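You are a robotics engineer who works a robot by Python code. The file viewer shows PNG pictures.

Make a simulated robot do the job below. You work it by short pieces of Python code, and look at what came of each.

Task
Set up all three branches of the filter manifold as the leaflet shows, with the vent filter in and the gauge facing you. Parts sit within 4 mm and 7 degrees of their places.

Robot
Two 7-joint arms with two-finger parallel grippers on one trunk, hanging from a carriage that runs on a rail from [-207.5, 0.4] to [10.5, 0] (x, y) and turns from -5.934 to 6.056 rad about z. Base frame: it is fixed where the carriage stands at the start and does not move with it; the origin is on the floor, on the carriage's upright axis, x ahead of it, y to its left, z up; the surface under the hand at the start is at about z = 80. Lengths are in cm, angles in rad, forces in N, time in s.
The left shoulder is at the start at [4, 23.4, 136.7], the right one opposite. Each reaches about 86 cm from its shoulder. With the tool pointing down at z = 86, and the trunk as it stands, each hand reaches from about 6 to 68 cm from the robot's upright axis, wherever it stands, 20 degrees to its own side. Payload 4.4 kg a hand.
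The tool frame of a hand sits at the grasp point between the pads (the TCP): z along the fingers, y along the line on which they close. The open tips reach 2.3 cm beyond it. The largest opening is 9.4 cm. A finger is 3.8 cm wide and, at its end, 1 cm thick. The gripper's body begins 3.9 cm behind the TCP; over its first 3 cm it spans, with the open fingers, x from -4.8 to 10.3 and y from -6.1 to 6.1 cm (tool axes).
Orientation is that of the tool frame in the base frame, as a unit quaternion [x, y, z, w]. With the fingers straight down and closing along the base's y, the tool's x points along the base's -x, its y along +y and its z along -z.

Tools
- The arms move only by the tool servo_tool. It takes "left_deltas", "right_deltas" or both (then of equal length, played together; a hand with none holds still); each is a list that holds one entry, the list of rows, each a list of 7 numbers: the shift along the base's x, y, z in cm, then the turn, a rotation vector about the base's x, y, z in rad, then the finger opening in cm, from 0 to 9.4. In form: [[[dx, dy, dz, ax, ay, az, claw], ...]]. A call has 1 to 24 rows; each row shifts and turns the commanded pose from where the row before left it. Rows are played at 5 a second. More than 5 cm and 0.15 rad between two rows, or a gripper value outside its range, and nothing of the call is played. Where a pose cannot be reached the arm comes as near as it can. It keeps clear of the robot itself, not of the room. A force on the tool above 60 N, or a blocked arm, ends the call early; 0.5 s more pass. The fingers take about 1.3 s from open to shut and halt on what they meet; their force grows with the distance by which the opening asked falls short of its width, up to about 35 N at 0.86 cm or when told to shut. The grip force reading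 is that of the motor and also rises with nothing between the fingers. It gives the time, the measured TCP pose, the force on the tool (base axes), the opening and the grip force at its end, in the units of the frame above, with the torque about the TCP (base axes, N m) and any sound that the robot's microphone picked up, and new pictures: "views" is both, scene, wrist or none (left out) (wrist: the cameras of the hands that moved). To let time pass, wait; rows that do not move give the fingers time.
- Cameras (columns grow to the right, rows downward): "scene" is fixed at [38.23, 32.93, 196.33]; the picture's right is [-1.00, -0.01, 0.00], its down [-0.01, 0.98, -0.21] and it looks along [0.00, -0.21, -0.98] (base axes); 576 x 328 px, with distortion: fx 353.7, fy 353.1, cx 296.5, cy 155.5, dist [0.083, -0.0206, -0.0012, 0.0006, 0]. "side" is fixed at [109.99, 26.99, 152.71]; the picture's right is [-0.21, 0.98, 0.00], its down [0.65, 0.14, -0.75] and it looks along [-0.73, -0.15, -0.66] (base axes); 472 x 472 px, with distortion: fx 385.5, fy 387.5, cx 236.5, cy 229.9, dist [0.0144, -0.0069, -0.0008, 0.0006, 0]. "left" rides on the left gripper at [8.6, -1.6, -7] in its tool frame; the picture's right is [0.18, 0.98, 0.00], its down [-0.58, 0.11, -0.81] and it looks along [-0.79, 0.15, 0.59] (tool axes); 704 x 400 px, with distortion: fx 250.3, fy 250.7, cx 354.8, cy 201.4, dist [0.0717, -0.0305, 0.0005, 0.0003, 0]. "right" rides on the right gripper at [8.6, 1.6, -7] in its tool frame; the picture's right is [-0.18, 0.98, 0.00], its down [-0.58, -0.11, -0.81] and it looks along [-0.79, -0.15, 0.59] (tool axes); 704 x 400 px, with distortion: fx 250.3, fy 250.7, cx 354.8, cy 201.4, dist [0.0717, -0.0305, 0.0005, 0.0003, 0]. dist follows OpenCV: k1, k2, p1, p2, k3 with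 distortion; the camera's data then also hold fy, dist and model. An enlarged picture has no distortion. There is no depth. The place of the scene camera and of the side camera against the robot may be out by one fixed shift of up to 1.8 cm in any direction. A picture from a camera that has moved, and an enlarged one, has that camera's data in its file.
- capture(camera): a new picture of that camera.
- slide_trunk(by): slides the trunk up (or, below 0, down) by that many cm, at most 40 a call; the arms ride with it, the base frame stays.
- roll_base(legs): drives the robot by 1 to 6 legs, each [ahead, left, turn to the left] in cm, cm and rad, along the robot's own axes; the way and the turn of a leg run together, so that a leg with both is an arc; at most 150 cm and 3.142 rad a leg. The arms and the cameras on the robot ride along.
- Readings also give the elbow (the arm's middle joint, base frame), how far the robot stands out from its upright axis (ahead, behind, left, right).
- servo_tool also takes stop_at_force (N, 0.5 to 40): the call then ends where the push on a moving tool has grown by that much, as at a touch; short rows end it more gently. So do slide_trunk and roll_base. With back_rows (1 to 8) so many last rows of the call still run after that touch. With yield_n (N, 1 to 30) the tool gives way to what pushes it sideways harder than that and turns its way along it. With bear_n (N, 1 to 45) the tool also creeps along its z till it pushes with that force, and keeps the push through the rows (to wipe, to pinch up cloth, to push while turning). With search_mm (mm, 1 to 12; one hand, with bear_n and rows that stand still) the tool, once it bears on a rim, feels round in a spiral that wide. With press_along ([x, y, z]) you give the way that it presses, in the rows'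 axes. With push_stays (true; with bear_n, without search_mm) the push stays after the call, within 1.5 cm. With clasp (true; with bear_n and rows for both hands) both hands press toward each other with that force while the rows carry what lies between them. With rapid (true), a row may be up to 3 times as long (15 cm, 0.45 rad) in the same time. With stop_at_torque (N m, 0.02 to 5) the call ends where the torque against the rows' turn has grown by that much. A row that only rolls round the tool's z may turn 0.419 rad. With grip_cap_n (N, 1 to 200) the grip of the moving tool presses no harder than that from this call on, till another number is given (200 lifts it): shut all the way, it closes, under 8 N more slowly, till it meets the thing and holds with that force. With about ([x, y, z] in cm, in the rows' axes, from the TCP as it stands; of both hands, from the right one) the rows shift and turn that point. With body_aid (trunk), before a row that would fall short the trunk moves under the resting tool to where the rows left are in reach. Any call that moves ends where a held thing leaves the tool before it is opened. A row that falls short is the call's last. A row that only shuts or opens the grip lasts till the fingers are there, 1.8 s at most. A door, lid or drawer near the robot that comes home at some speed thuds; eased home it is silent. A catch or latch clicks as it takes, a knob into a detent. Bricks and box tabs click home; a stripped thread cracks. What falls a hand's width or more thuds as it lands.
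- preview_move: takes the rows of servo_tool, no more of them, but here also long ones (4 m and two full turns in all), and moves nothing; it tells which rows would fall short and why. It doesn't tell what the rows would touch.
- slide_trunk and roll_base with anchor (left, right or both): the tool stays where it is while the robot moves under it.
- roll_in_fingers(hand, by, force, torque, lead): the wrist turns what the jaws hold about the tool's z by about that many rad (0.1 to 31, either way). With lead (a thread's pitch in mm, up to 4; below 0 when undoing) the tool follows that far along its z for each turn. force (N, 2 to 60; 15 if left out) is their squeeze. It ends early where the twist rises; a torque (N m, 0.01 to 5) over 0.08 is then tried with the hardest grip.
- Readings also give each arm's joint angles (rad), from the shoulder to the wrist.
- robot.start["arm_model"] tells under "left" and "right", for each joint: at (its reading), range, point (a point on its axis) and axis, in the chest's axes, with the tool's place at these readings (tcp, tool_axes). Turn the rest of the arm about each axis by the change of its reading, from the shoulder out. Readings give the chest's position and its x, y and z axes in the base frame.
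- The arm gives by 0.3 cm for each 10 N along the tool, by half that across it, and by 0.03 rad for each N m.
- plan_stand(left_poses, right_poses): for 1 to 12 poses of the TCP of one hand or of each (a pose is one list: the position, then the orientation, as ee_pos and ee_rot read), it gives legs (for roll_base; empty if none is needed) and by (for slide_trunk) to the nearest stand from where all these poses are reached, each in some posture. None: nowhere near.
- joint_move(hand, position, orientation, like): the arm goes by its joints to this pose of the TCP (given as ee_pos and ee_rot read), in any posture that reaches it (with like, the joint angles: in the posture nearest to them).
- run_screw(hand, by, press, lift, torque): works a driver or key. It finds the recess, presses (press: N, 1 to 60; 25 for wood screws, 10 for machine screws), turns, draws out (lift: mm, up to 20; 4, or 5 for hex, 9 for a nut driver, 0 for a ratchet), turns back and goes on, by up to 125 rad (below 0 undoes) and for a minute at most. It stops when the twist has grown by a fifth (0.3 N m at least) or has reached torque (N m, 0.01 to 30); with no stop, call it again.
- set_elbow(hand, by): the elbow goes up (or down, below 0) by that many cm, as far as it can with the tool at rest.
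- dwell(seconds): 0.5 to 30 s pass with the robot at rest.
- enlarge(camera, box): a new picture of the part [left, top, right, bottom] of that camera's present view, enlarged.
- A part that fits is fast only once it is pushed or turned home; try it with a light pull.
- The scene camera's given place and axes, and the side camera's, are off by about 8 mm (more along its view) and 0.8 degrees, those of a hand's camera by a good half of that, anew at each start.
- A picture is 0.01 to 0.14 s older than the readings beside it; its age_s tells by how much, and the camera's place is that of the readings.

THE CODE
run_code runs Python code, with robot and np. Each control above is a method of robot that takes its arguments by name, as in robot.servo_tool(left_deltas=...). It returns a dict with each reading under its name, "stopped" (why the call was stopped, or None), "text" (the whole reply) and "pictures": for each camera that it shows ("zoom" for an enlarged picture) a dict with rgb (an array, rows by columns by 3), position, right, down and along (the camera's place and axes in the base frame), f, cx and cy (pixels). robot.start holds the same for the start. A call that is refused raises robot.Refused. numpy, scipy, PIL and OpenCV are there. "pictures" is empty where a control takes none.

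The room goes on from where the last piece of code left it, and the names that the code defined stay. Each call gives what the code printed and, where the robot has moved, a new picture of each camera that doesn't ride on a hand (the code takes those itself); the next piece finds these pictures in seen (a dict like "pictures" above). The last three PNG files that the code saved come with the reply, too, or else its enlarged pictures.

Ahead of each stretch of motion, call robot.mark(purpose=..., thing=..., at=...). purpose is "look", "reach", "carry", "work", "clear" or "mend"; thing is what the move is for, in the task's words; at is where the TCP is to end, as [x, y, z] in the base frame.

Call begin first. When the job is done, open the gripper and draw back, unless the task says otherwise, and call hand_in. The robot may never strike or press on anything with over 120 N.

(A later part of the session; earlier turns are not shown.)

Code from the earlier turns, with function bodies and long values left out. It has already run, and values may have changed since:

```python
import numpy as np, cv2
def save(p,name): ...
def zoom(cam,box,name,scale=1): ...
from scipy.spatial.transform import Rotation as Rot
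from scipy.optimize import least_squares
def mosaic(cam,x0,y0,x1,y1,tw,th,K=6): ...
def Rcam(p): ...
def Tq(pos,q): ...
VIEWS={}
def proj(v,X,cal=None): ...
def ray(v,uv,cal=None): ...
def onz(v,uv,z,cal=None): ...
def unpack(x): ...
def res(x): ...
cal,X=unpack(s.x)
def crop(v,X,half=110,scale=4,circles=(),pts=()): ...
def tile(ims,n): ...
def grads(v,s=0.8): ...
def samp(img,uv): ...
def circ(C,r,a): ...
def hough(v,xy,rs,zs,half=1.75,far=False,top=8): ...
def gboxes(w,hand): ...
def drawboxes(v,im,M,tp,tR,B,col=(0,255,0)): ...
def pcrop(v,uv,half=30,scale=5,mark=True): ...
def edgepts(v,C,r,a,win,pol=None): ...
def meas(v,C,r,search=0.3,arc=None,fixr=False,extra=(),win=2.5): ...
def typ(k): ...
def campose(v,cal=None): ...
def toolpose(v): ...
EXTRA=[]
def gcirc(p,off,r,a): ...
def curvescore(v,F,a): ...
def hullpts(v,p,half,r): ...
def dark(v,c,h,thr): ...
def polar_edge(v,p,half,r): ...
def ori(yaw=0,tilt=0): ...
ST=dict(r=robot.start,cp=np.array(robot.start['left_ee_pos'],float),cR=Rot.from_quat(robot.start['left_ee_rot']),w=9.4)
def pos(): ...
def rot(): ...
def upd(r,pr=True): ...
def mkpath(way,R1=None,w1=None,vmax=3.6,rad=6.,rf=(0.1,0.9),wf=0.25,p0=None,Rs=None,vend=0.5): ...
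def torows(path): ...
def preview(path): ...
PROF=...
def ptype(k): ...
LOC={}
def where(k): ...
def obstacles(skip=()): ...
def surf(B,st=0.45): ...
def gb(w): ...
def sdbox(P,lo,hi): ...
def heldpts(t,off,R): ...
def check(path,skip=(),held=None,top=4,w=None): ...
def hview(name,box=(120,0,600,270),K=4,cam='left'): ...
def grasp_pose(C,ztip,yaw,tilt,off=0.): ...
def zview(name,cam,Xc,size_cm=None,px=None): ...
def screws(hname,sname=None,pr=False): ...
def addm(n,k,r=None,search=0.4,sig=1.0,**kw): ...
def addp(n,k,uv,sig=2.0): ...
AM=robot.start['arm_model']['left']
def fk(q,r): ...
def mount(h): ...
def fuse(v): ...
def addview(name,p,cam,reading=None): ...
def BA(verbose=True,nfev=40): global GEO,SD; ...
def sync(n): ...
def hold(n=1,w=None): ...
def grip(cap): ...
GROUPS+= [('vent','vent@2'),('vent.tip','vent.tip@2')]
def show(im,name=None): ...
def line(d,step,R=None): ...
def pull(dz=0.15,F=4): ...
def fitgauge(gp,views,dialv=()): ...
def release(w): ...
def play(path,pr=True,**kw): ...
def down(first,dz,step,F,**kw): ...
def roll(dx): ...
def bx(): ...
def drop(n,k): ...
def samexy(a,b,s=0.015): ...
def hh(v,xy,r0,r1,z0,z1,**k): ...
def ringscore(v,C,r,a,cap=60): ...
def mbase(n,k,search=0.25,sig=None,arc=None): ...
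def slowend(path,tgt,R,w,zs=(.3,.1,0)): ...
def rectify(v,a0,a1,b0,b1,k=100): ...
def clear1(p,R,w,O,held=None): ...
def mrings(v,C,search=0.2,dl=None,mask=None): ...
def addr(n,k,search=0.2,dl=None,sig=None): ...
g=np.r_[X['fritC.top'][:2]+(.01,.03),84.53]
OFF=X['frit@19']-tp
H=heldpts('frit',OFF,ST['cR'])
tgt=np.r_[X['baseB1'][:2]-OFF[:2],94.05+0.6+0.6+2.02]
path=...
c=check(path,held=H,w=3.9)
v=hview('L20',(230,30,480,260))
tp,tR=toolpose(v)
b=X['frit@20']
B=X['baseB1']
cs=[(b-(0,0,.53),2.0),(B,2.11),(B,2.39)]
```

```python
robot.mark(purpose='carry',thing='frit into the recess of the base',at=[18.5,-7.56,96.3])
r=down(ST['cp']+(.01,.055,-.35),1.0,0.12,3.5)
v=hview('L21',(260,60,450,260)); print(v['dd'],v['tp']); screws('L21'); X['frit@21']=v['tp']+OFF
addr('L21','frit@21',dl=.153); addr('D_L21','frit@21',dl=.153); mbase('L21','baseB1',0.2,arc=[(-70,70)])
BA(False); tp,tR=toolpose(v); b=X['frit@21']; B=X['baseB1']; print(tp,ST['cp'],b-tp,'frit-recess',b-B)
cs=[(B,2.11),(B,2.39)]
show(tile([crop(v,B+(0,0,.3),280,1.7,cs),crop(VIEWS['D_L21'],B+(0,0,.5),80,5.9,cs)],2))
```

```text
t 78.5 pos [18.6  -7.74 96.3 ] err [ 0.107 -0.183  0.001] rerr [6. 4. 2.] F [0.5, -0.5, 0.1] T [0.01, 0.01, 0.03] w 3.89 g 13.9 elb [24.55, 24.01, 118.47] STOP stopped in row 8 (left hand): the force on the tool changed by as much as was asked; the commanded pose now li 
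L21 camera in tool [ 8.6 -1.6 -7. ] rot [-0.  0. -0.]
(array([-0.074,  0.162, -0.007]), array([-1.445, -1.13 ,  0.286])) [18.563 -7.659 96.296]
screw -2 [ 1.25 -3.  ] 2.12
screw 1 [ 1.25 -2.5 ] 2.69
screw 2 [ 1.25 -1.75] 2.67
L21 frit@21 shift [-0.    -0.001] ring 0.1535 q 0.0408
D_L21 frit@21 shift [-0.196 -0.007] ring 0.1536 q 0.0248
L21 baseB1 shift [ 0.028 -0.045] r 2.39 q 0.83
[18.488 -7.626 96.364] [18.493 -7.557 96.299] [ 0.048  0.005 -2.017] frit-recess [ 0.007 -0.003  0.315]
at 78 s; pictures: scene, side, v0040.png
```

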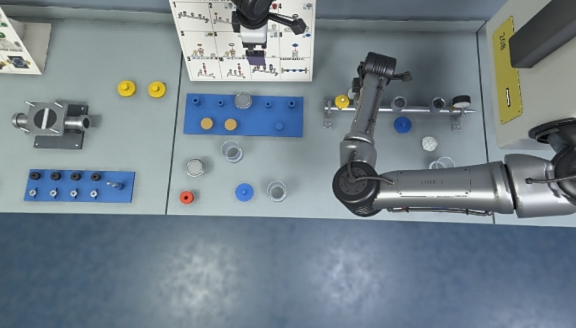

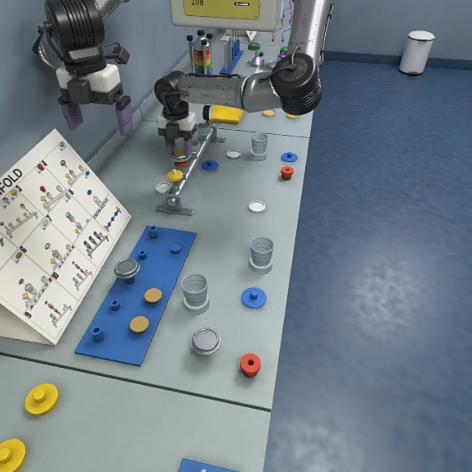

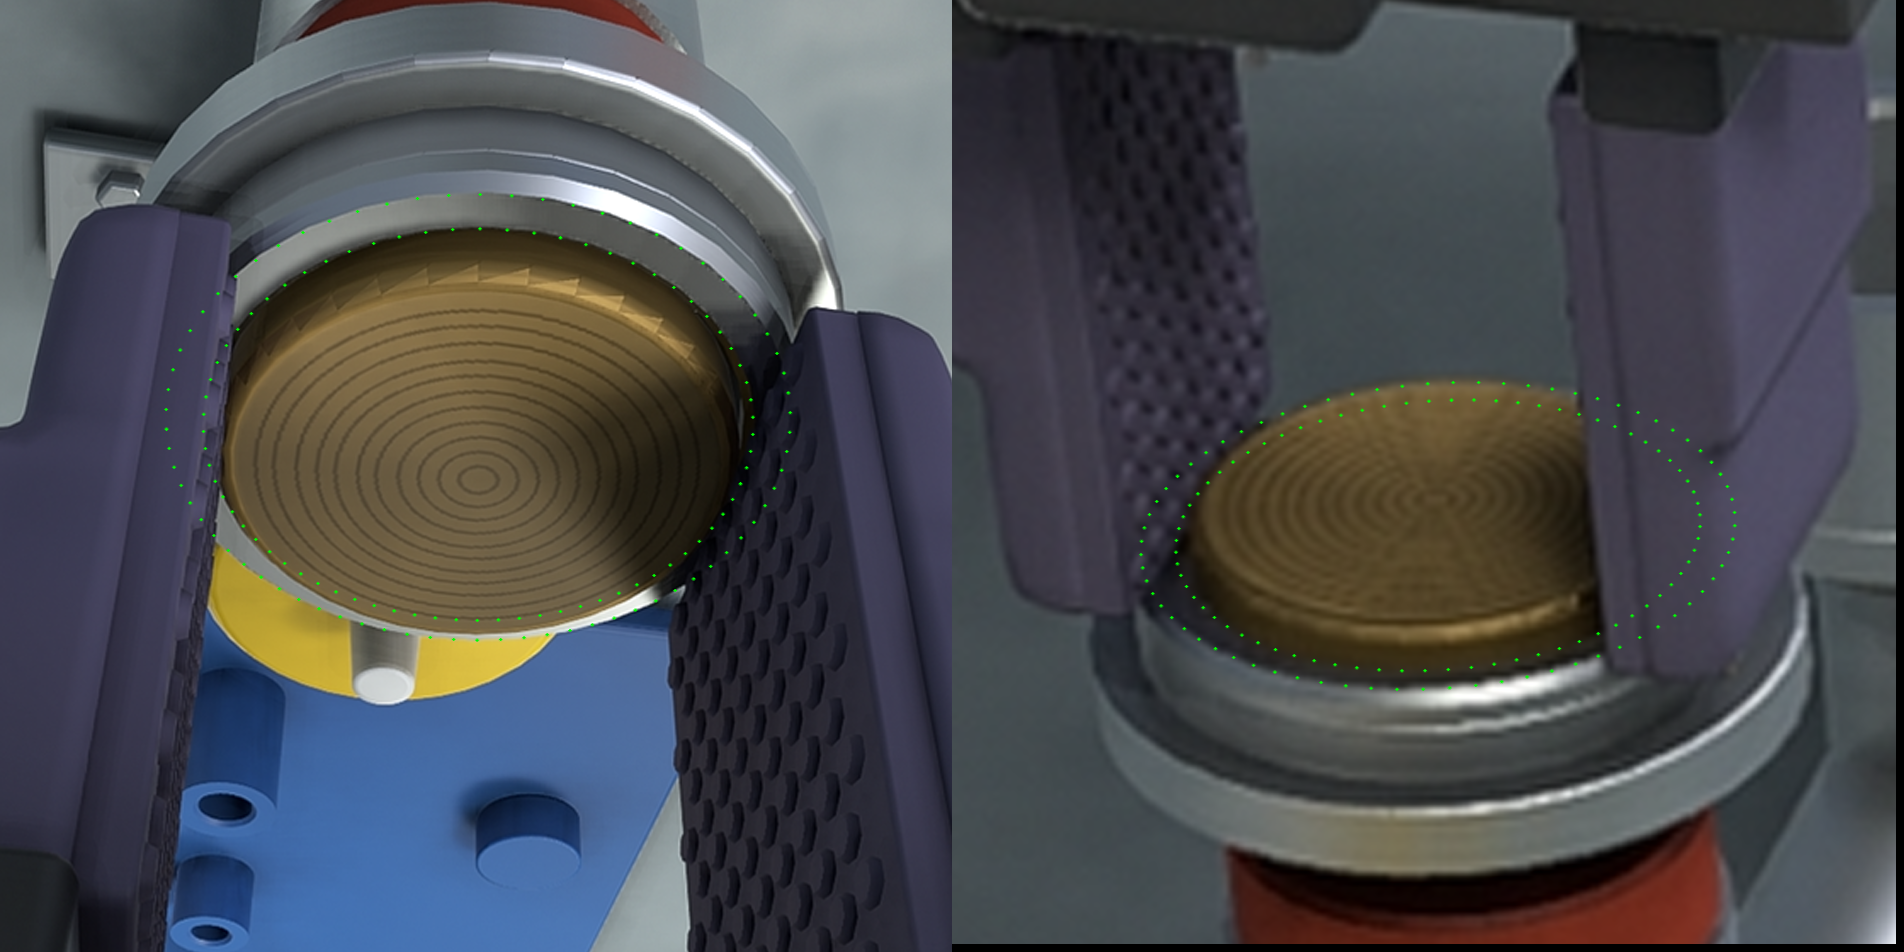

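```python
LOC['fritC']=X['frit@21'].copy(); print(X['mem2'],SD['mem2'])
O=obstacles(('mem2',))
for tilt in(0,4,8):
    for off in(0.7,1.1):
        row=[]
        for yaw in(60,70,80,90):
            p,R=grasp_pose(X['mem2'],80.1+1.9*np.sin(np.radians(tilt)),yaw,tilt,off); d=clear1(p,R,5.8,O); k=sorted(d,key=d.get)[:2]; row.append(f'{yaw}:'+' '.join(f'{q} {d[q]:.2f}' for q in k))
        print(tilt,off,row)
for yaw in(70,80,90):
    p,R=grasp_pose(X['mem2'],80.25,yaw,4,1.0)
    path=mkpath([ST['cp']+(0,0,3),np.r_[p[:2]+(0,-2),99],p+(0,-2,8),p],R,5.8,rad=[1.5,3,3],rf=(0.1,0.5)); print(yaw,len(path),preview(path))
```

```text
[ 18.594 -14.434  80.769] [0.06  0.05  0.064]
0 0.7 ['60:fritC 0.00 base2 0.08', '70:fritC 0.08 cup1 0.23', '80:base2 0.37 fritC 0.40', '90:base2 0.37 fritC 0.52']
0 1.1 ['60:fritC 0.00 base2 0.37', '70:base2 0.37 fritC 0.48', '80:base2 0.49 fritC 0.80', '90:base2 0.57 fritC 0.92']
4 0.7 ['60:cup1 0.70 fritC 0.74', '70:cup1 0.71 base2 0.83', '80:base2 0.94 cup1 0.96', '90:base2 1.01 cup1 1.07']
4 1.1 ['60:base2 0.96 cup1 1.03', '70:base2 1.02 cup1 1.10', '80:base2 1.21 cup1 1.35', '90:base2 1.30 cup1 1.47']
8 0.7 ['60:base2 1.00 cup1 1.12', '70:base2 1.14 cup1 1.21', '80:base2 1.39 cup1 1.47', '90:base2 1.50 cup1 1.58']
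8 1.1 ['60:base2 1.33 cup1 1.47', '70:base2 1.52 cup1 1.60', '80:base2 1.78 cup1 1.87', '90:base2 1.89 cup1 1.98']
70 31 every row is in reach
80 35 every row is in reach
90 38 every row is in reach
at 78 s; pictures: scene, side
```

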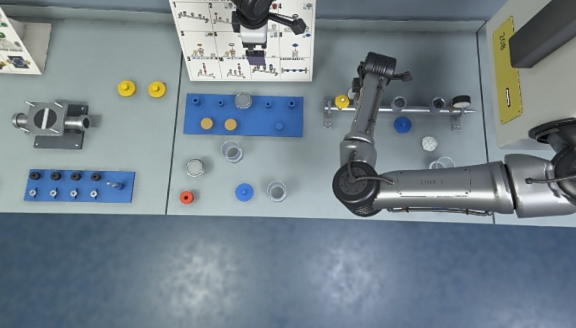

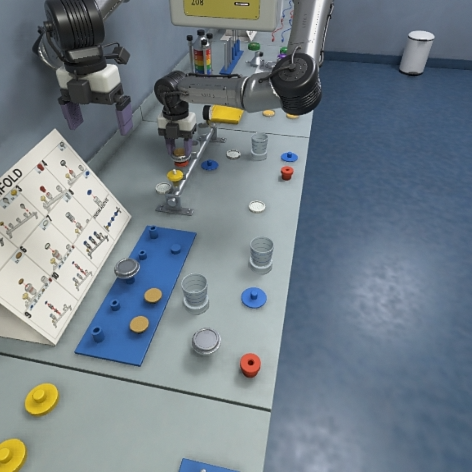

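```python
robot.mark(purpose='clear',thing='frit',at=[18.5,-7.6,98.5])
release(4.9)
ST['cp']+=(0,-.04,.03); ST['cR']=Rot.from_rotvec([.003,.003,.001])*ST['cR']
pM,RM=grasp_pose(X['mem2'],80.22,80,4,1.0); hv=pM+(0,-1.5,6.5)
path=mkpath([ST['cp']+(0,0,2.2),np.r_[hv[:2],98.0],hv],RM,5.9,rad=[1.3,5],rf=(0.03,0.75),wf=0.25)
c=check(path,top=5); print(len(path),c,preview(path),pM,hv)
if c[0][1]>0.3:
    robot.mark(purpose='reach',thing='membrane for branch 1',at=[float(t) for t in pM])
    play(path); print(ST['r']['left_joint angles'])
    v=hview('L22',(120,0,600,280)); print(v['dd'],v['tp']); show(v['rgb'][0:1150,450:2400])
    zd=zview('D22','side',X['mem2']+(0,2,12),px=(130,130)); show(cv2.resize(zd['rgb'],None,fx=2,fy=2,interpolation=cv2.INTER_CUBIC))
```

```text
t 79.2 pos [18.6  -7.73 96.3 ] err [ 0.107 -0.173  0.001] rerr [6. 4. 2.] F [0.1, -0.8, -0.6] T [0.01, 0.04, 0.02] w 4.88 g 0.0 elb [24.55, 24.01, 118.47]  
21 [('base2', 0.23), ('fritC', 0.42), ('stop2', 2.68), ('cup1', 3.77), ('vent', 4.55)] every row is in reach [ 18.392 -15.577  82.514] [ 18.392 -17.077  89.014]
at 79 s; pictures: scene, side
```

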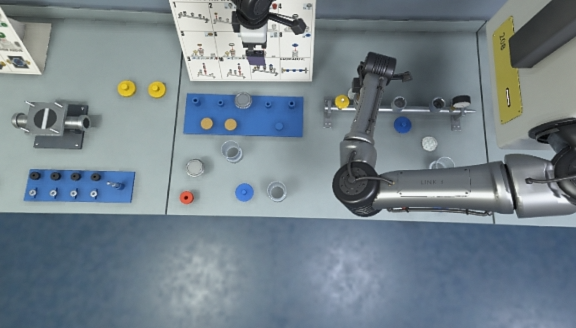

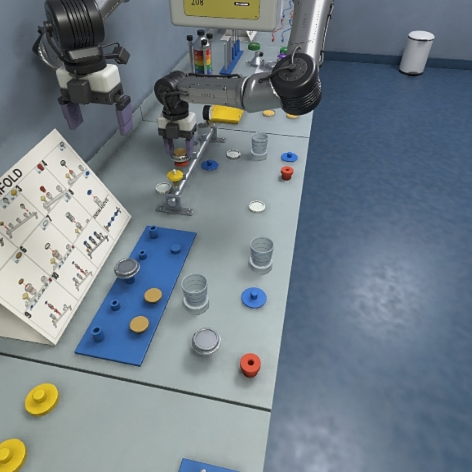

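```python
def check2(path,k=2,**kw):
    sv=(ST['cp'],ST['cR'],ST['w']); ST['cp'],ST['cR'],ST['w']=path[k-1]; c=check(path[k:],**kw); ST['cp'],ST['cR'],ST['w']=sv; return c
c=check2(path,2,top=5); print(c)
if c[0][1]>0.6:
    robot.mark(purpose='reach',thing='membrane for branch 1',at=[float(t) for t in pM])
    play(path); print(ST['r']['left_joint angles'])
    v=hview('L22',(120,0,600,280)); print(v['dd'],v['tp']); show(v['rgb'][0:1150,450:2400])
    zd=zview('D22','side',X['mem2']+(0,2,12),px=(130,130)); show(cv2.resize(zd['rgb'],None,fx=2,fy=2,interpolation=cv2.INTER_CUBIC))
```

```text
[('fritC', 1.38), ('base2', 1.69), ('stop2', 3.71), ('cup1', 4.39), ('vent', 5.47)]
t 83.7 pos [ 18.39 -17.17  89.05] err [-0.002 -0.093  0.036] rerr [ 3.  2. -4.] F [0.2, 0.5, -0.6] T [-0.01, 0.02, 0.01] w 5.9 g 0.0 elb [13.93, 13.94, 108.07]  
[0.658, -0.168, -1.517, 1.358, 0.632, -1.637, 2.894]
L22 camera in tool [ 8.6 -1.6 -7. ] rot [ 0.  0. -0.]
(array([0.095, 0.088, 0.027]), array([ 0.463, -1.943,  1.236])) [ 18.437 -17.126  89.063]
at 84 s; pictures: scene, side, v0041.png, v0042.png
```

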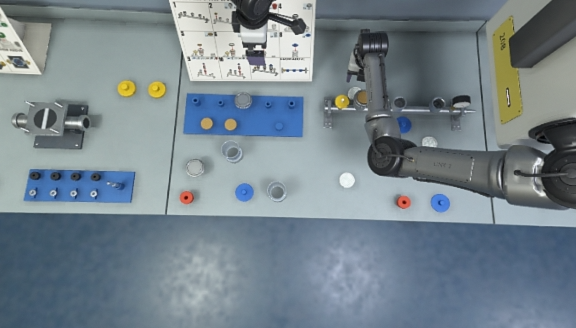

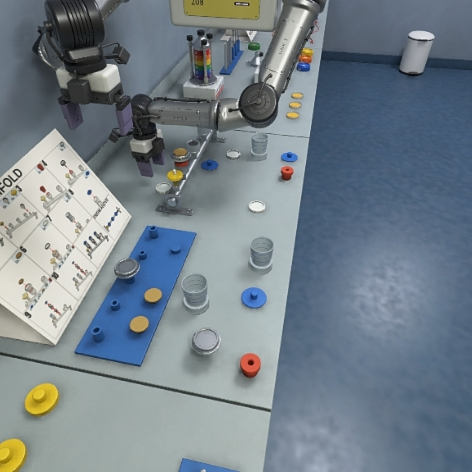

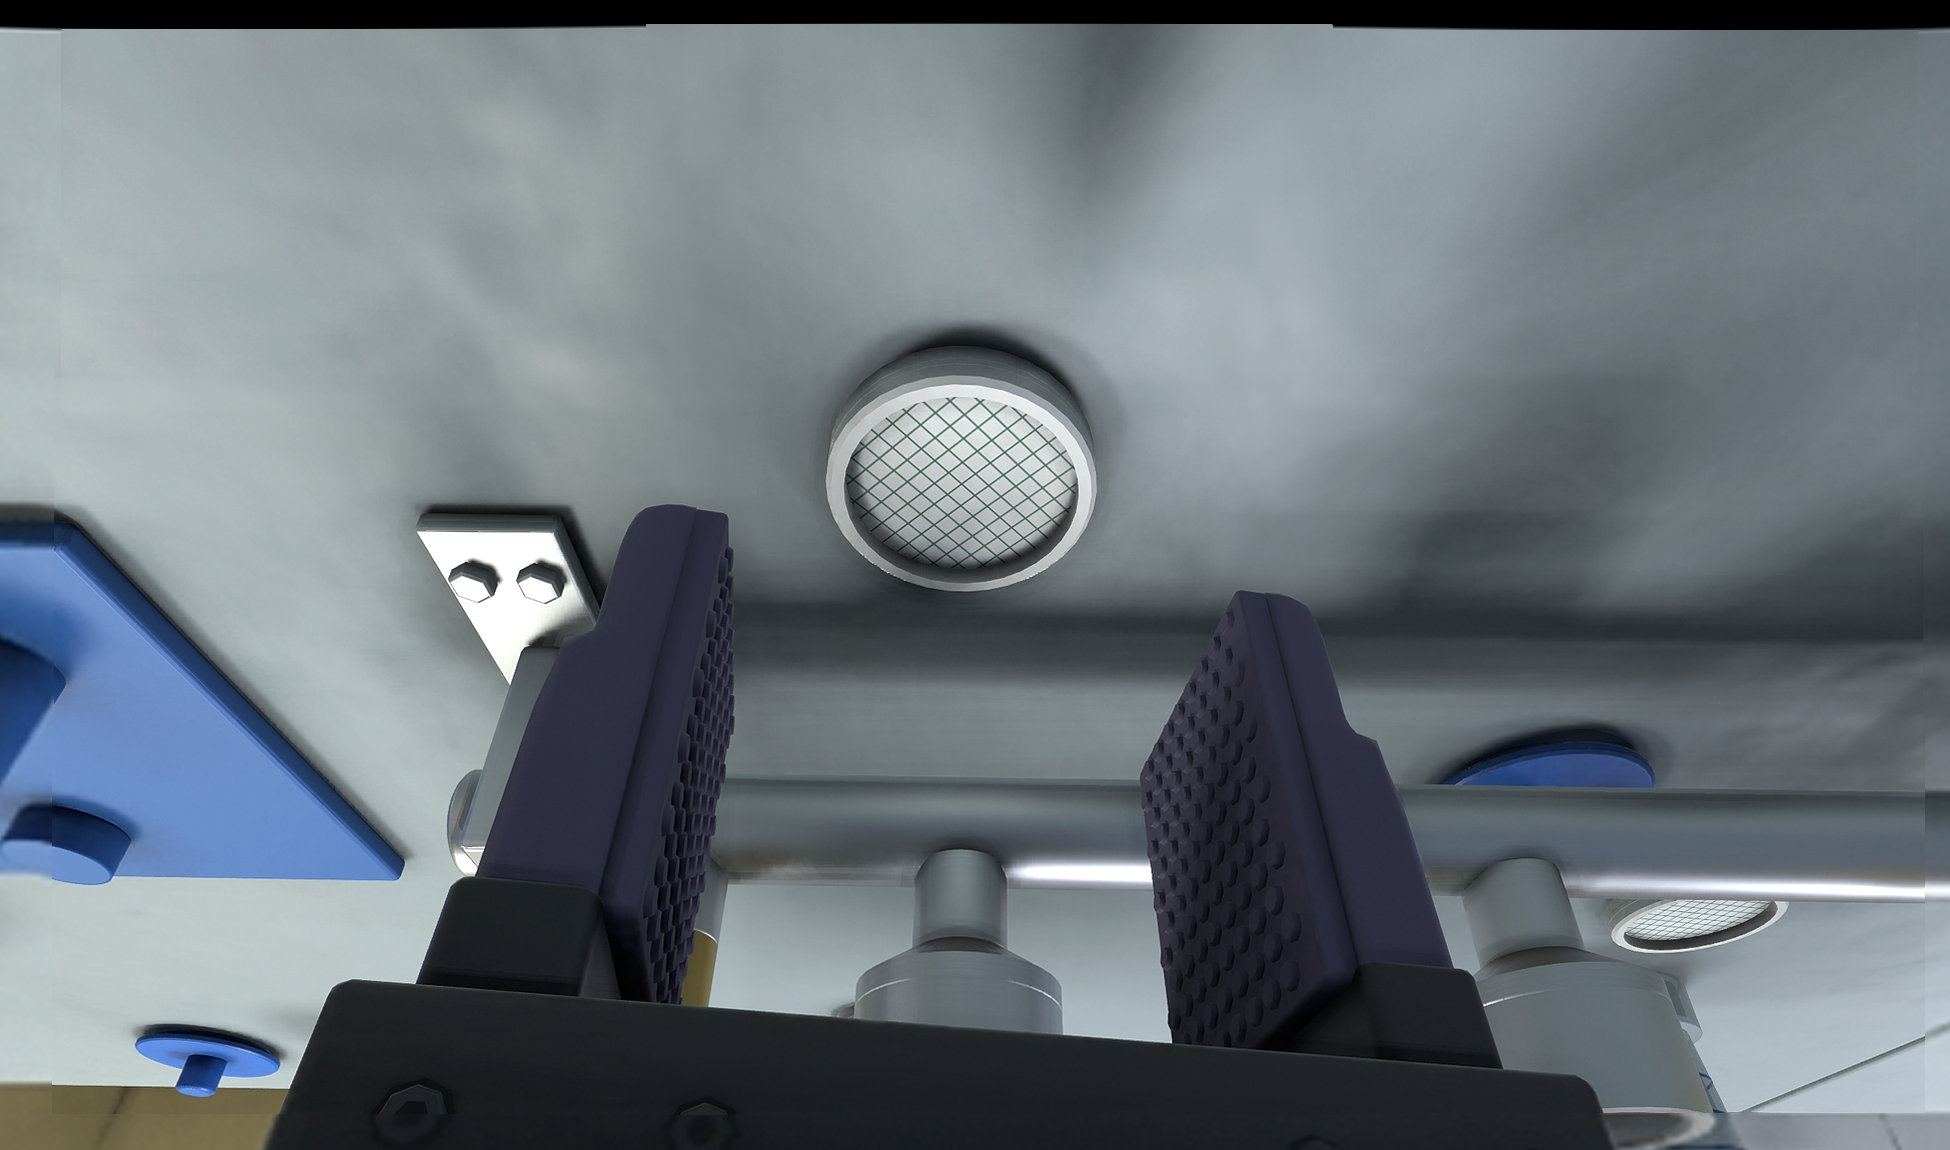

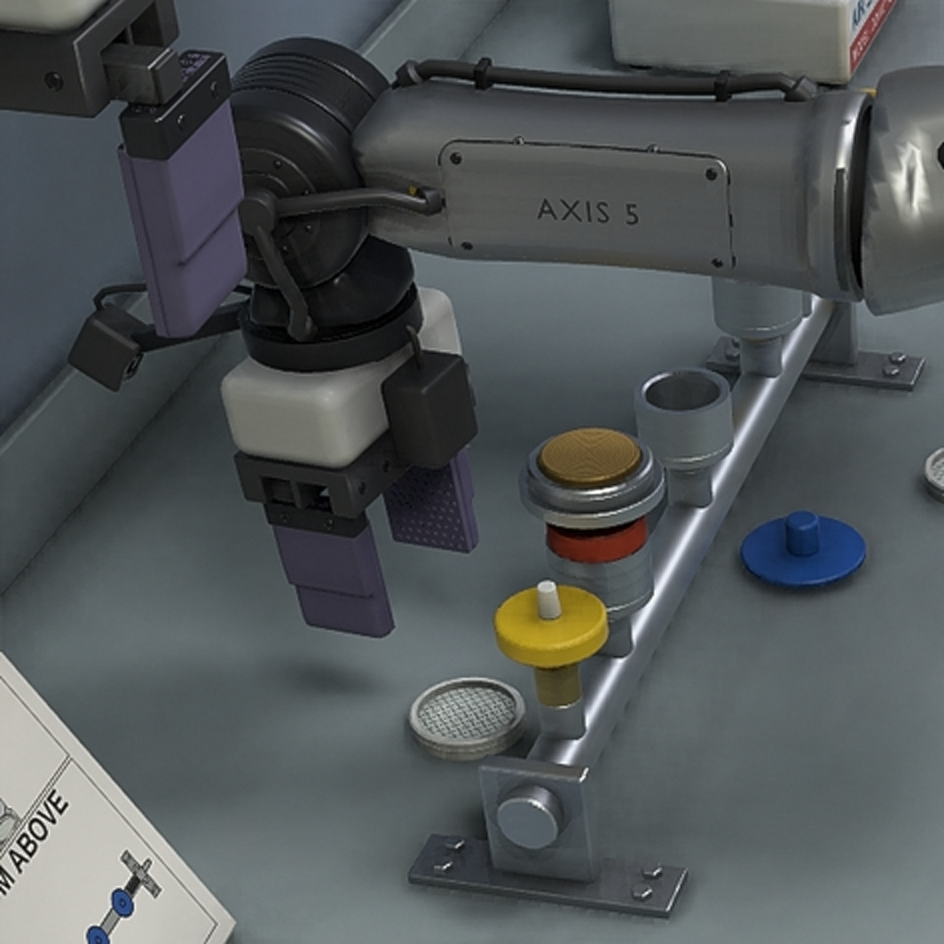

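```python
v=VIEWS['L22']
print(hh(v,onz(v,np.array([961.+450,488]),80.8)[:2],1.9,2.7,79.8,81.1,half=1.4,top=7),hh(v,onz(v,np.array([961.+450,488]),80.8)[:2],1.9,2.7,80.4,81.1,half=1.4,top=4,far=True))
for k in '123': X[f'mem{k}.top']=X['mem'+k]+(0,0,.05)
GROUPS.append(('mem1.top','mem2.top','mem3.top'))
def mmem(n,k,search=0.25,arc=None):
    v=VIEWS[n]; return addm(n,k,2.12,search,sig=1.5 if 'tp' in v else 0.8,arc=arc,fixr=True,extra=[(0,2.39)],win=1.5)
zview('D22m','side',X['mem2'])
ims=[mmem('L22','mem2.top'),mmem('D22m','mem2.top',.12),mmem('S0','mem2.top',.12)]
addp('L22','m3',(402+450,878),4); addp('L22','m4',(63+450,545),5)
BA(); print(toolpose(v)[0],ST['cp'],X['mem2.top'],X['mem2'],SD['mem2.top']); show(tile(ims,3))
def joints(q,r):
    R=np.eye(3); t=np.zeros(3); P=[]
    for i in range(7):
        p=np.array(AM['point'][i]); P.append(R@p+t); Q=Rot.from_rotvec(np.array(AM['axis'][i])/np.linalg.norm(AM['axis'][i])*(q[i]-AM['at'][i])).as_matrix(); t=R@(p-Q@p)+t; R=R@Q
    return np.array(P)+r['chest position']
def ik(p,R,q0,r,elz=None):
    def f(q):
        pp,RR=fk(q,r); o=[*(pp-p),*((RR*R.inv()).as_rotvec()*30),*((q-q0)*0.05)]
        if elz is not None: o.append(joints(q,r)[3][2]-elz)
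        return o
    return least_squares(f,q0).x
q0=np.array(ST['r']['left_joint angles'])
for ez in(None,100,103,106,109):
    q=ik(pM,RM,q0,ST['r'],ez); J=joints(q,ST['r']); a,b=J[5],J[3]; s=(-7.6-a[1])/(b[1]-a[1]); print(ez,q,'elbow',b,'axis over branch',a+s*(b-a))
```

```text
[(2.43, 80.99, 6.42), (2.1, 81.08, 6.11), (2.33, 81.09, 5.7), (1.97, 81.09, 4.39), (1.94, 81.05, 4.35), (1.9, 81.05, 4.19), (1.9, 80.94, 4.18)] [(2.1, 81.09, 7.3), (2.42, 81.0, 7.18), (1.9, 80.45, 4.17), (2.07, 80.53, 3.94)]
L22 mem2.top shift [ 0.033 -0.051] r 2.141 q 0.98
D22m mem2.top shift [-0.12  -0.049] r 2.12 q 0.76
S0 mem2.top shift [ 0.005 -0.055] r 2.12 q 0.77
L22 m3 off [ 1.431 -2.71 ]
L22 m4 off [ 0.356 -3.941]
cost 41.4 n 490 geo [ 2.63   2.162  3.938 -4.835  1.864  0.418  2.25   0.085]
scene [-0.914  1.303  0.476] [ 15.753   7.398 -19.596] sd [0.173 0.14  0.129] [1.241 1.483 0.91 ]
side [ 0.72   1.299 -0.558] [-7.781  5.137 -0.738] sd [0.101 0.074 0.121] [0.644 0.973 0.828]
left [ 0.109 -0.482 -0.568] [-3.736 -2.784 -1.205] sd [0.012 0.04  0.04 ] [1.341 1.01  0.917]
L17 [ 0.008 -0.051  0.052] [ 0.665 -0.212  0.279]
L18 [-0.009  0.013 -0.03 ] [-0.318  0.005  0.077]
L19 [-0.011  0.026 -0.006] [ 0.118  0.053 -0.11 ]
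L20 [ 0.051  0.011 -0.058] [-0.439  0.239 -0.455]
L21 [-0.073  0.03   0.066] [-0.434 -0.221 -0.224]
L22 [-0.014  0.035  0.056] [ 0.333 -0.073 -0.28 ]
bad []
[ 18.423 -17.091  89.12 ] [ 18.392 -17.077  89.014] [ 18.61  -14.453  80.893] [ 18.597 -14.439  80.763] [0.049 0.044 0.072]
None [ 0.603 -0.157 -1.559  1.207  0.59  -1.474  2.842] elbow [ 12.362  14.525 106.511] axis over branch [ 16.494  -7.6   100.955]
100 [ 0.177 -0.26  -0.963  1.257 -0.048 -1.607  2.381] elbow [ -0.369  11.343 101.885] axis over branch [12.174 -7.6   99.705]
103 [ 0.342 -0.209 -1.181  1.207  0.201 -1.59   2.565] elbow [  4.823  12.846 103.001] axis over branch [ 14.078  -7.6   100.004]
106 [ 0.574 -0.157 -1.518  1.207  0.55  -1.491  2.814] elbow [ 11.588  14.495 106.   ] axis over branch [ 16.267  -7.6   100.808]
109 [ 0.727 -0.166 -1.736  1.207  0.76  -1.386  2.952] elbow [ 15.452  14.224 109.   ] axis over branch [ 17.387  -7.6   101.709]
at 84 s; pictures: v0043.png
```

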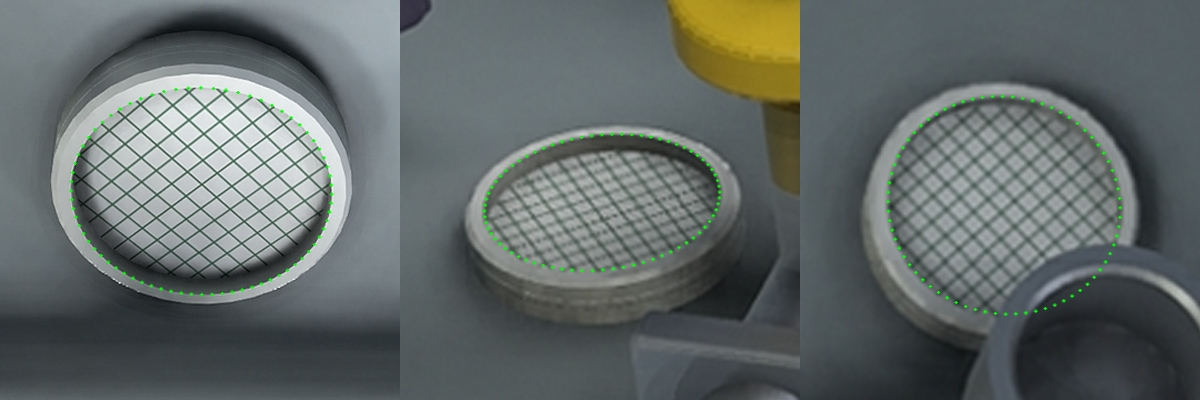

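```python
PROF['mem']=[(2.48,-.78,.12)]
pM,RM=grasp_pose(X['mem2.top'],80.27,80,4,1.0)
path=slowend(mkpath([pM+(0,-.3,2.5),pM+(0,0,.25)],RM,5.8,vmax=1.0,rad=1.5,wf=2),pM,RM,5.9,(.08,0)); print(check(path,skip=('mem2',)))
r=play(path,stop_at_force=5)
if not r['stopped']:
    grip(15)
    v=hview('L23',(240,60,470,260)); print(v['dd'],v['tp'])
    zd=zview('D23','side',X['mem2']+(0,2,8),px=(130,130)); show(tile([v['rgb'][250:1000,950:1900],cv2.resize(zd['rgb'],None,fx=2,fy=2,interpolation=cv2.INTER_CUBIC)],2))
```

```text
[('base2', 0.9), ('cup1', 1.27), ('stop2', 1.63), ('fritC', 1.8)]
t 87.4 pos [ 18.42 -15.62  82.47] err [ 0.012 -0.024 -0.094] rerr [ 3.  2. -4.] F [0.5, 0.0, -0.5] T [-0.01, -0.01, -0.02] w 5.9 g 0.1 elb [11.35, 14.39, 105.89]  
t 88.5 pos [ 18.42 -15.62  82.47] err [ 0.012 -0.024 -0.094] rerr [ 3.  2. -4.] F [0.0, -1.0, -0.3] T [-0.01, -0.03, 0.01] w 4.87 g 13.3 elb [11.35, 14.39, 105.89]  
L23 camera in tool [ 8.6 -1.6 -7. ] rot [ 0.  0. -0.]
(array([-0.037, -0.013,  0.131]), array([-1.277, -2.085,  2.632])) [ 18.401 -15.627  82.535]
at 89 s; pictures: scene, side, v0044.png
```

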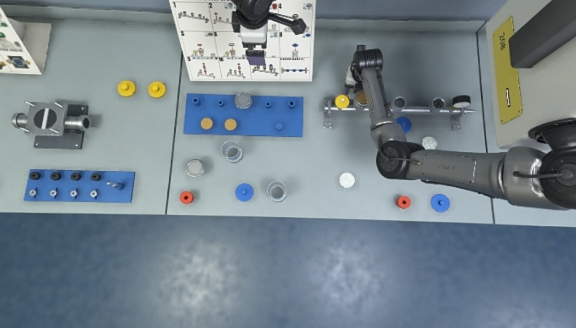

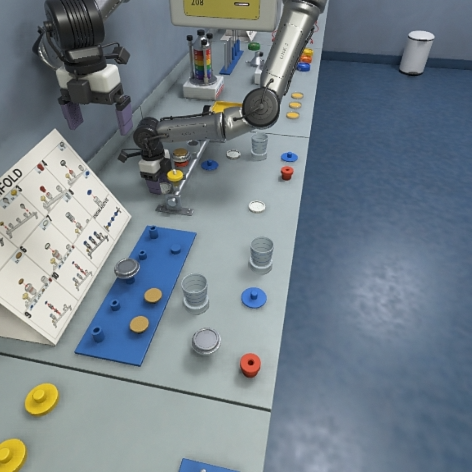

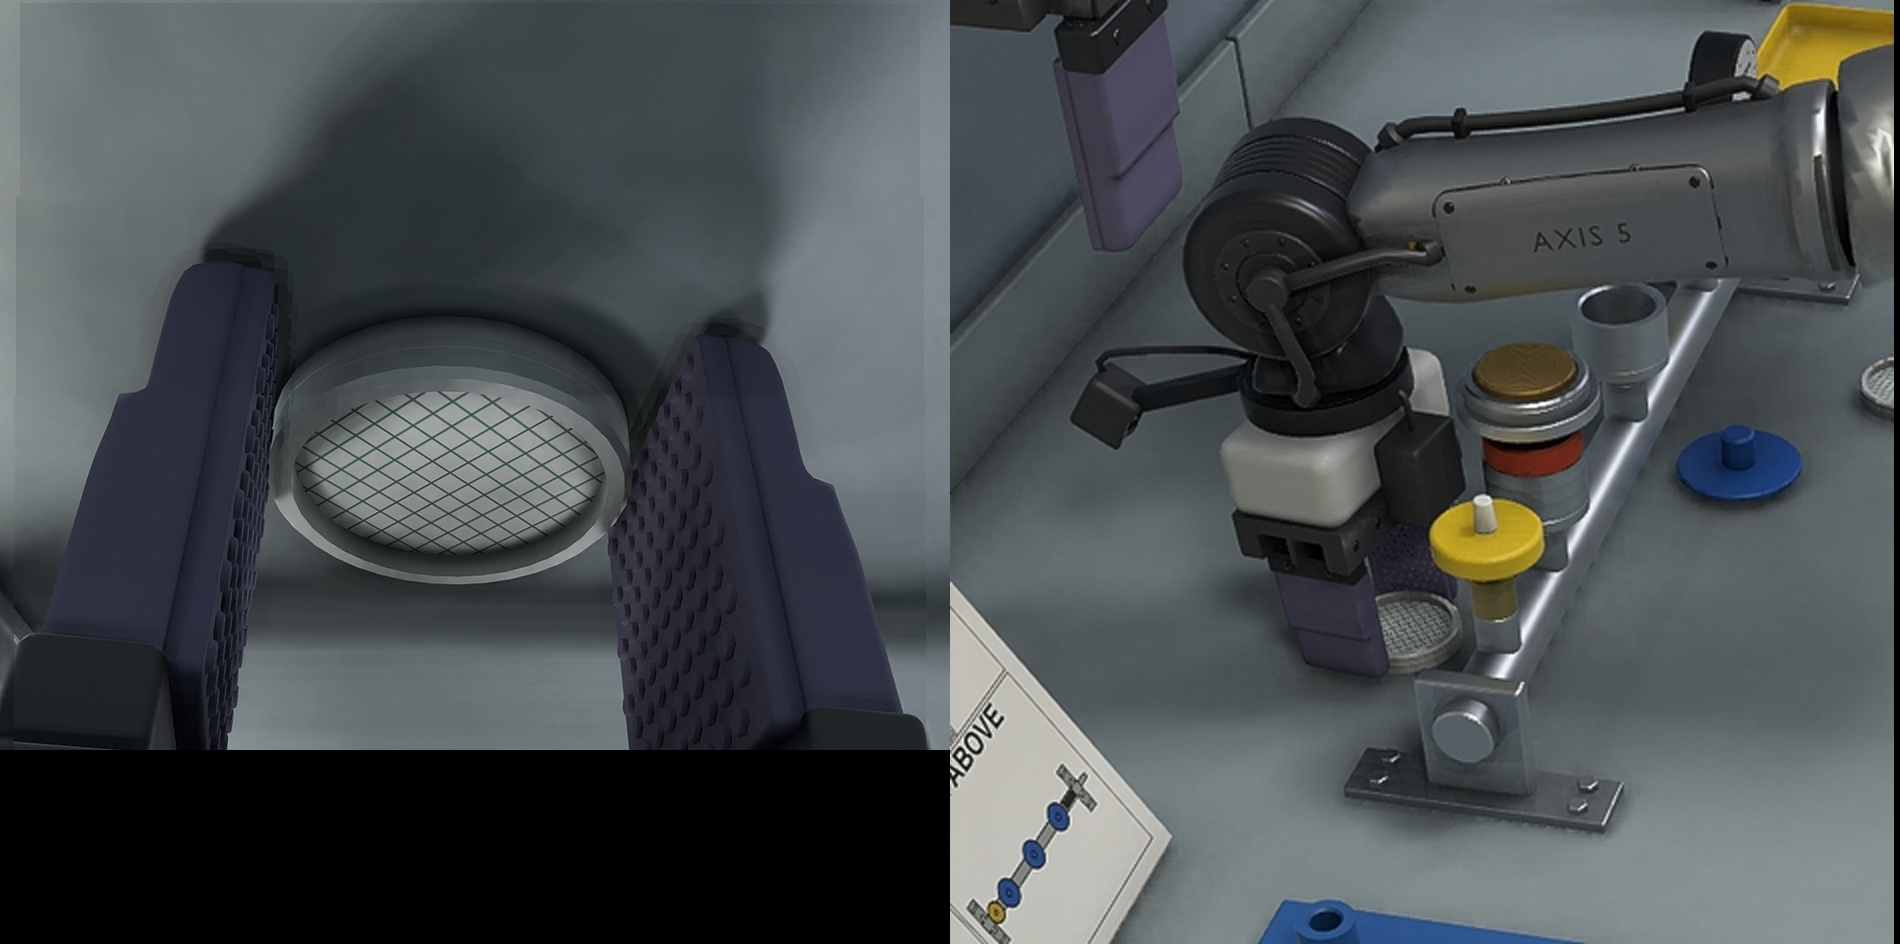

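```python
X['mem@23']=X['mem2.top'].copy(); GROUPS[-1]=GROUPS[-1]+('mem@23',); zview('D23m','side',X['mem2'])
ims=[mmem('L23','mem@23'),mmem('D23m','mem@23',.12,arc=[(20,200)])]; drop('D23m','mem@23')
BA(False); tp,tR=toolpose(VIEWS['L23']); MT=tR.T@(X['mem@23']-tp); print(tp,ST['cp'],X['mem@23'],'in tool',MT); show(tile(ims,2))
LOC['mem2']=None; H=heldpts('mem',X['mem@23']-tp-(0,0,.12),ST['cR'])
R1=ori(0,4); B=X['baseB1']; tgt=B+(0,0,0.3+0.6+0.9)-R1.apply(MT)
path=slowend(mkpath([ST['cp']+(0,-1.3,3),np.r_[ST['cp'][:2]+(0,-1.5),100.0],tgt+(0,0,2.5),tgt+(0,0,.6)],R1,rad=[2,5,2],rf=(0.3,0.97),vmax=3),tgt,R1,0.)
c=check(path,held=H,w=4.9,top=5); print(len(path),c,preview(path),tgt)
```

```text
L23 mem@23 shift [ 0.016 -0.007] r 2.12 q 0.62
D23m mem@23 shift [-0.044  0.028] r 2.12 q 0.69
[ 18.401 -15.627  82.535] [ 18.408 -15.596  82.564] [ 18.626 -14.46   80.893] in tool [-1.068 -0.017  1.723]
25 [('fritC', 0.72), ('base2', 0.9), ('cup1', 1.39), ('stop2', 1.75), ('vent', 3.28)] every row is in reach [17.346 -7.605 97.475]
at 89 s; pictures: scene, side, v0045.png
```

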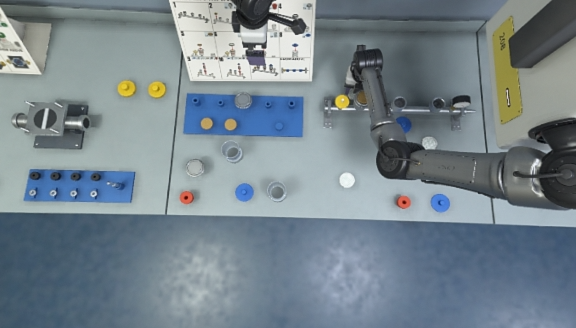

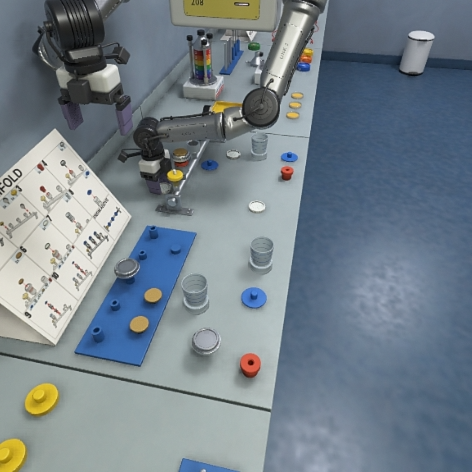

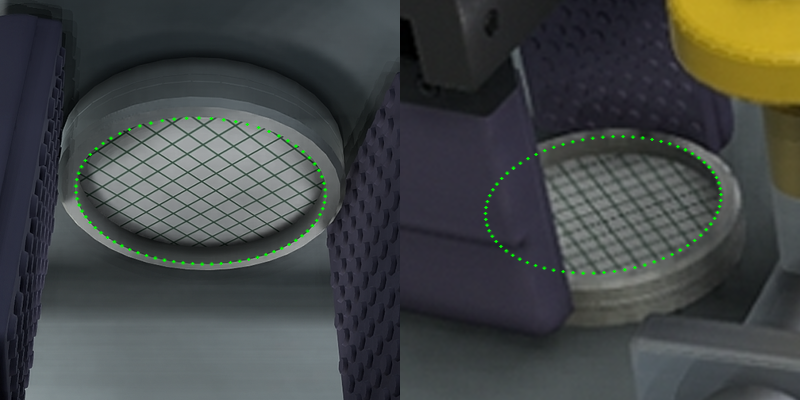

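```python
path=path[:-3]+[(tgt+(0,0,.2),R1,0.),(tgt,R1,0.)]
robot.mark(purpose='carry',thing='membrane onto the frit of branch 1',at=[float(tgt[0]),float(tgt[1]),96.6])
play(path)
v=hview('L24',(230,30,480,260)); print(v['dd'],v['tp']); screws('L24'); zd=zview('D24','side',X['baseB1']+(0,0,1))
X['mem@24']=v['tp']+v['tR']@MT
ims=[mmem('L24','mem@24'),mmem('D24','mem@24',.15,arc=[(-100,50),(130,260)]),mbase('L24','baseB1',0.2,arc=[(-90,90)])]
BA(False); tp,tR=toolpose(v); b=X['mem@24']; B=X['baseB1']; print(tp,ST['cp'],tR.T@(b-tp),'base-membrane',B-b)
cs=[(b,2.14),(b-(0,0,.9),2.48),(B,2.39)]
show(tile([crop(v,B+(0,0,.6),280,1.7,cs),crop(VIEWS['D24'],B+(0,0,.8),80,5.9,cs)],2))
```

```text
t 93.6 pos [17.29 -7.48 97.53] err [-0.056  0.125  0.055] rerr [-4. -0. -0.] F [-0.9, 0.3, 0.0] T [0.03, -0.01, 0.01] w 4.84 g 13.3 elb [21.39, 24.69, 113.78]  
L24 camera in tool [ 8.6 -1.6 -7. ] rot [ 0.  0. -0.]
(array([-0.018, -0.078,  0.074]), array([-0.256, -0.143, -1.036])) [17.281 -7.519 97.567]
screw -2 [-2.25  2.  ] 2.32
screw 1 [-3.    1.25] 2.82
screw 2 [-2.75  0.25] 2.76
L24 mem@24 shift [-0.019  0.009] r 2.12 q 0.62
D24 mem@24 shift [ 0.162 -0.052] r 2.12 q 0.78
L24 baseB1 shift [-0.069  0.086] r 2.39 q 0.97
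[17.35  -7.604 97.543] [17.346 -7.605 97.475] [-1.078 -0.005  1.747] base-membrane [-0.022 -0.003 -1.864]
at 94 s; pictures: scene, side, v0046.png
```

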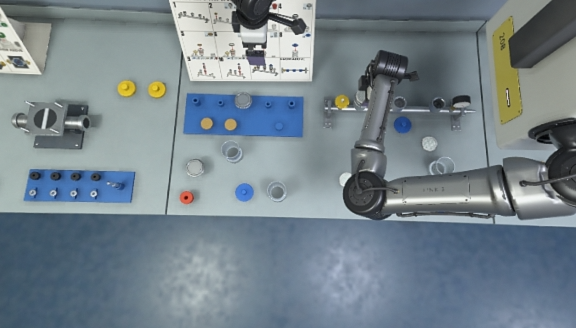

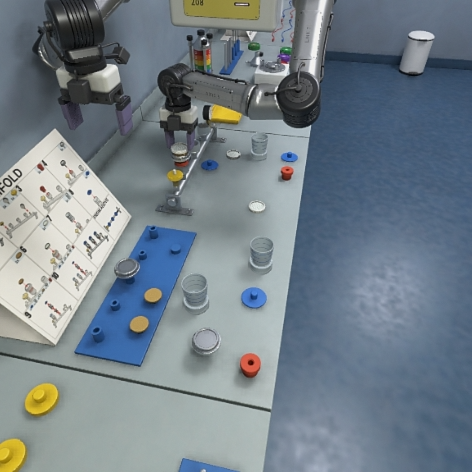

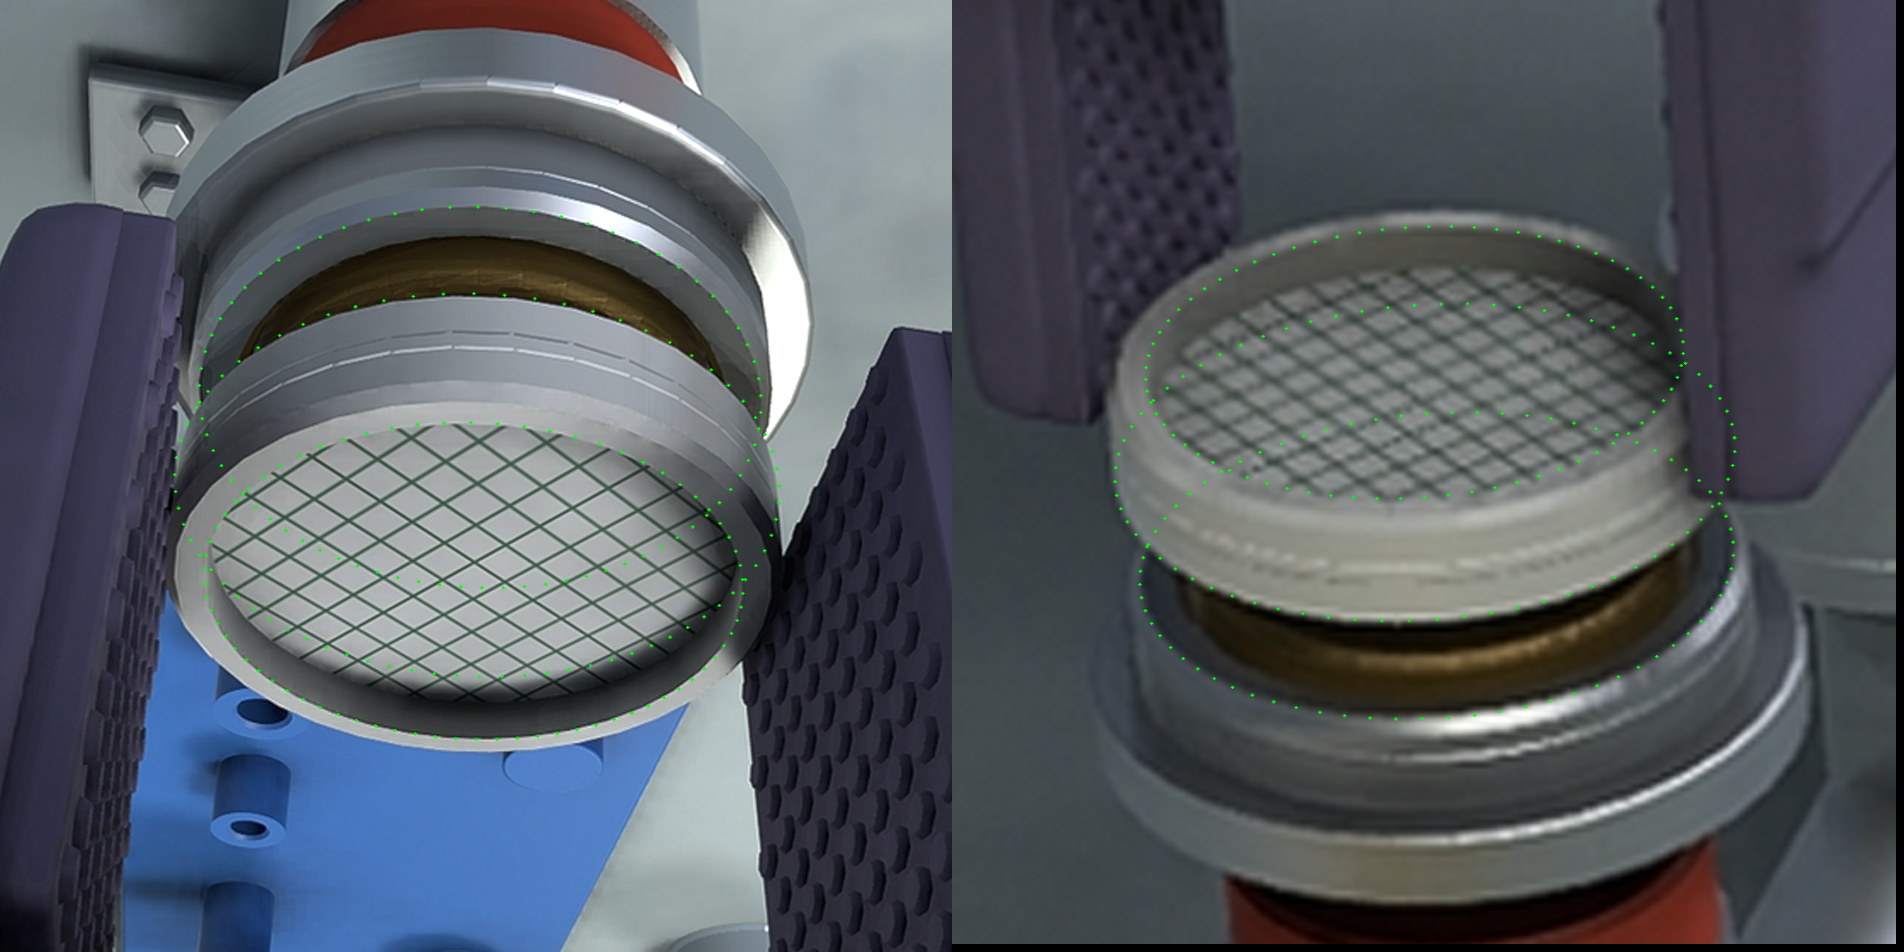

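```python
r=down(ST['cp']+(-.02,0,-.35),1.0,0.12,3.5)
v=hview('L25',(240,60,470,260)); print(v['dd'],v['tp']); screws('L25'); X['mem@25']=v['tp']+v['tR']@MT
ims=[mmem('L25','mem@25'),mmem('D_L25','mem@25',.15,arc=[(-100,50),(130,260)])]
B=X['baseB1']; X['flB1']=B-(0,0,1.4); EXTRA.append(lambda Xd:(Xd['flB1']+(0,0,1.4)-Xd['baseB1'])/0.02); addm('L25','flB1',2.89,0.15,arc=[(-60,60)],fixr=True,sig=2.5)
BA(False); tp,tR=toolpose(v); b=X['mem@25']; B=X['baseB1']; print(tp,ST['cp'],tR.T@(b-tp),'membrane-base',b-B)
cs=[(b,2.14),(B,2.48)]
show(tile([crop(v,B+(0,0,.3),280,1.7,cs),crop(VIEWS['D_L25'],B+(0,0,.5),80,5.9,cs)],2))
```

```text
t 95.8 pos [17.33 -7.48 96.53] err [ 0.004  0.125 -0.001] rerr [-4. -0. -0.] F [-0.5, 0.1, 1.4] T [0.06, 0.01, -0.02] w 4.84 g 12.4 elb [20.86, 24.95, 113.34] STOP stopped in row 8 (left hand): the force on the tool changed by as much as was asked; the commanded pose now li 
L25 camera in tool [ 8.6 -1.6 -7. ] rot [ 0.  0. -0.]
(array([0.026, 0.024, 0.121]), array([-0.214, -0.949, -0.873])) [17.343 -7.468 96.59 ]
screw -2 [-2.   -1.25] 2.45
screw 1 [-2. -1.] 2.77
screw 2 [-2.25  0.25] 2.95
L25 mem@25 shift [-0.015  0.001] r 2.126 q 0.72
D_L25 mem@25 shift [ 0.07 -0.07] r 2.12 q 0.76
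L25 flB1 shift [-0.025  0.081] r 2.89 q 0.98
[17.349 -7.551 96.615] [17.326 -7.605 96.531] [-1.106 -0.008  1.767] membrane-base [0.051 0.047 0.917]
at 96 s; pictures: scene, side, v0047.png
```

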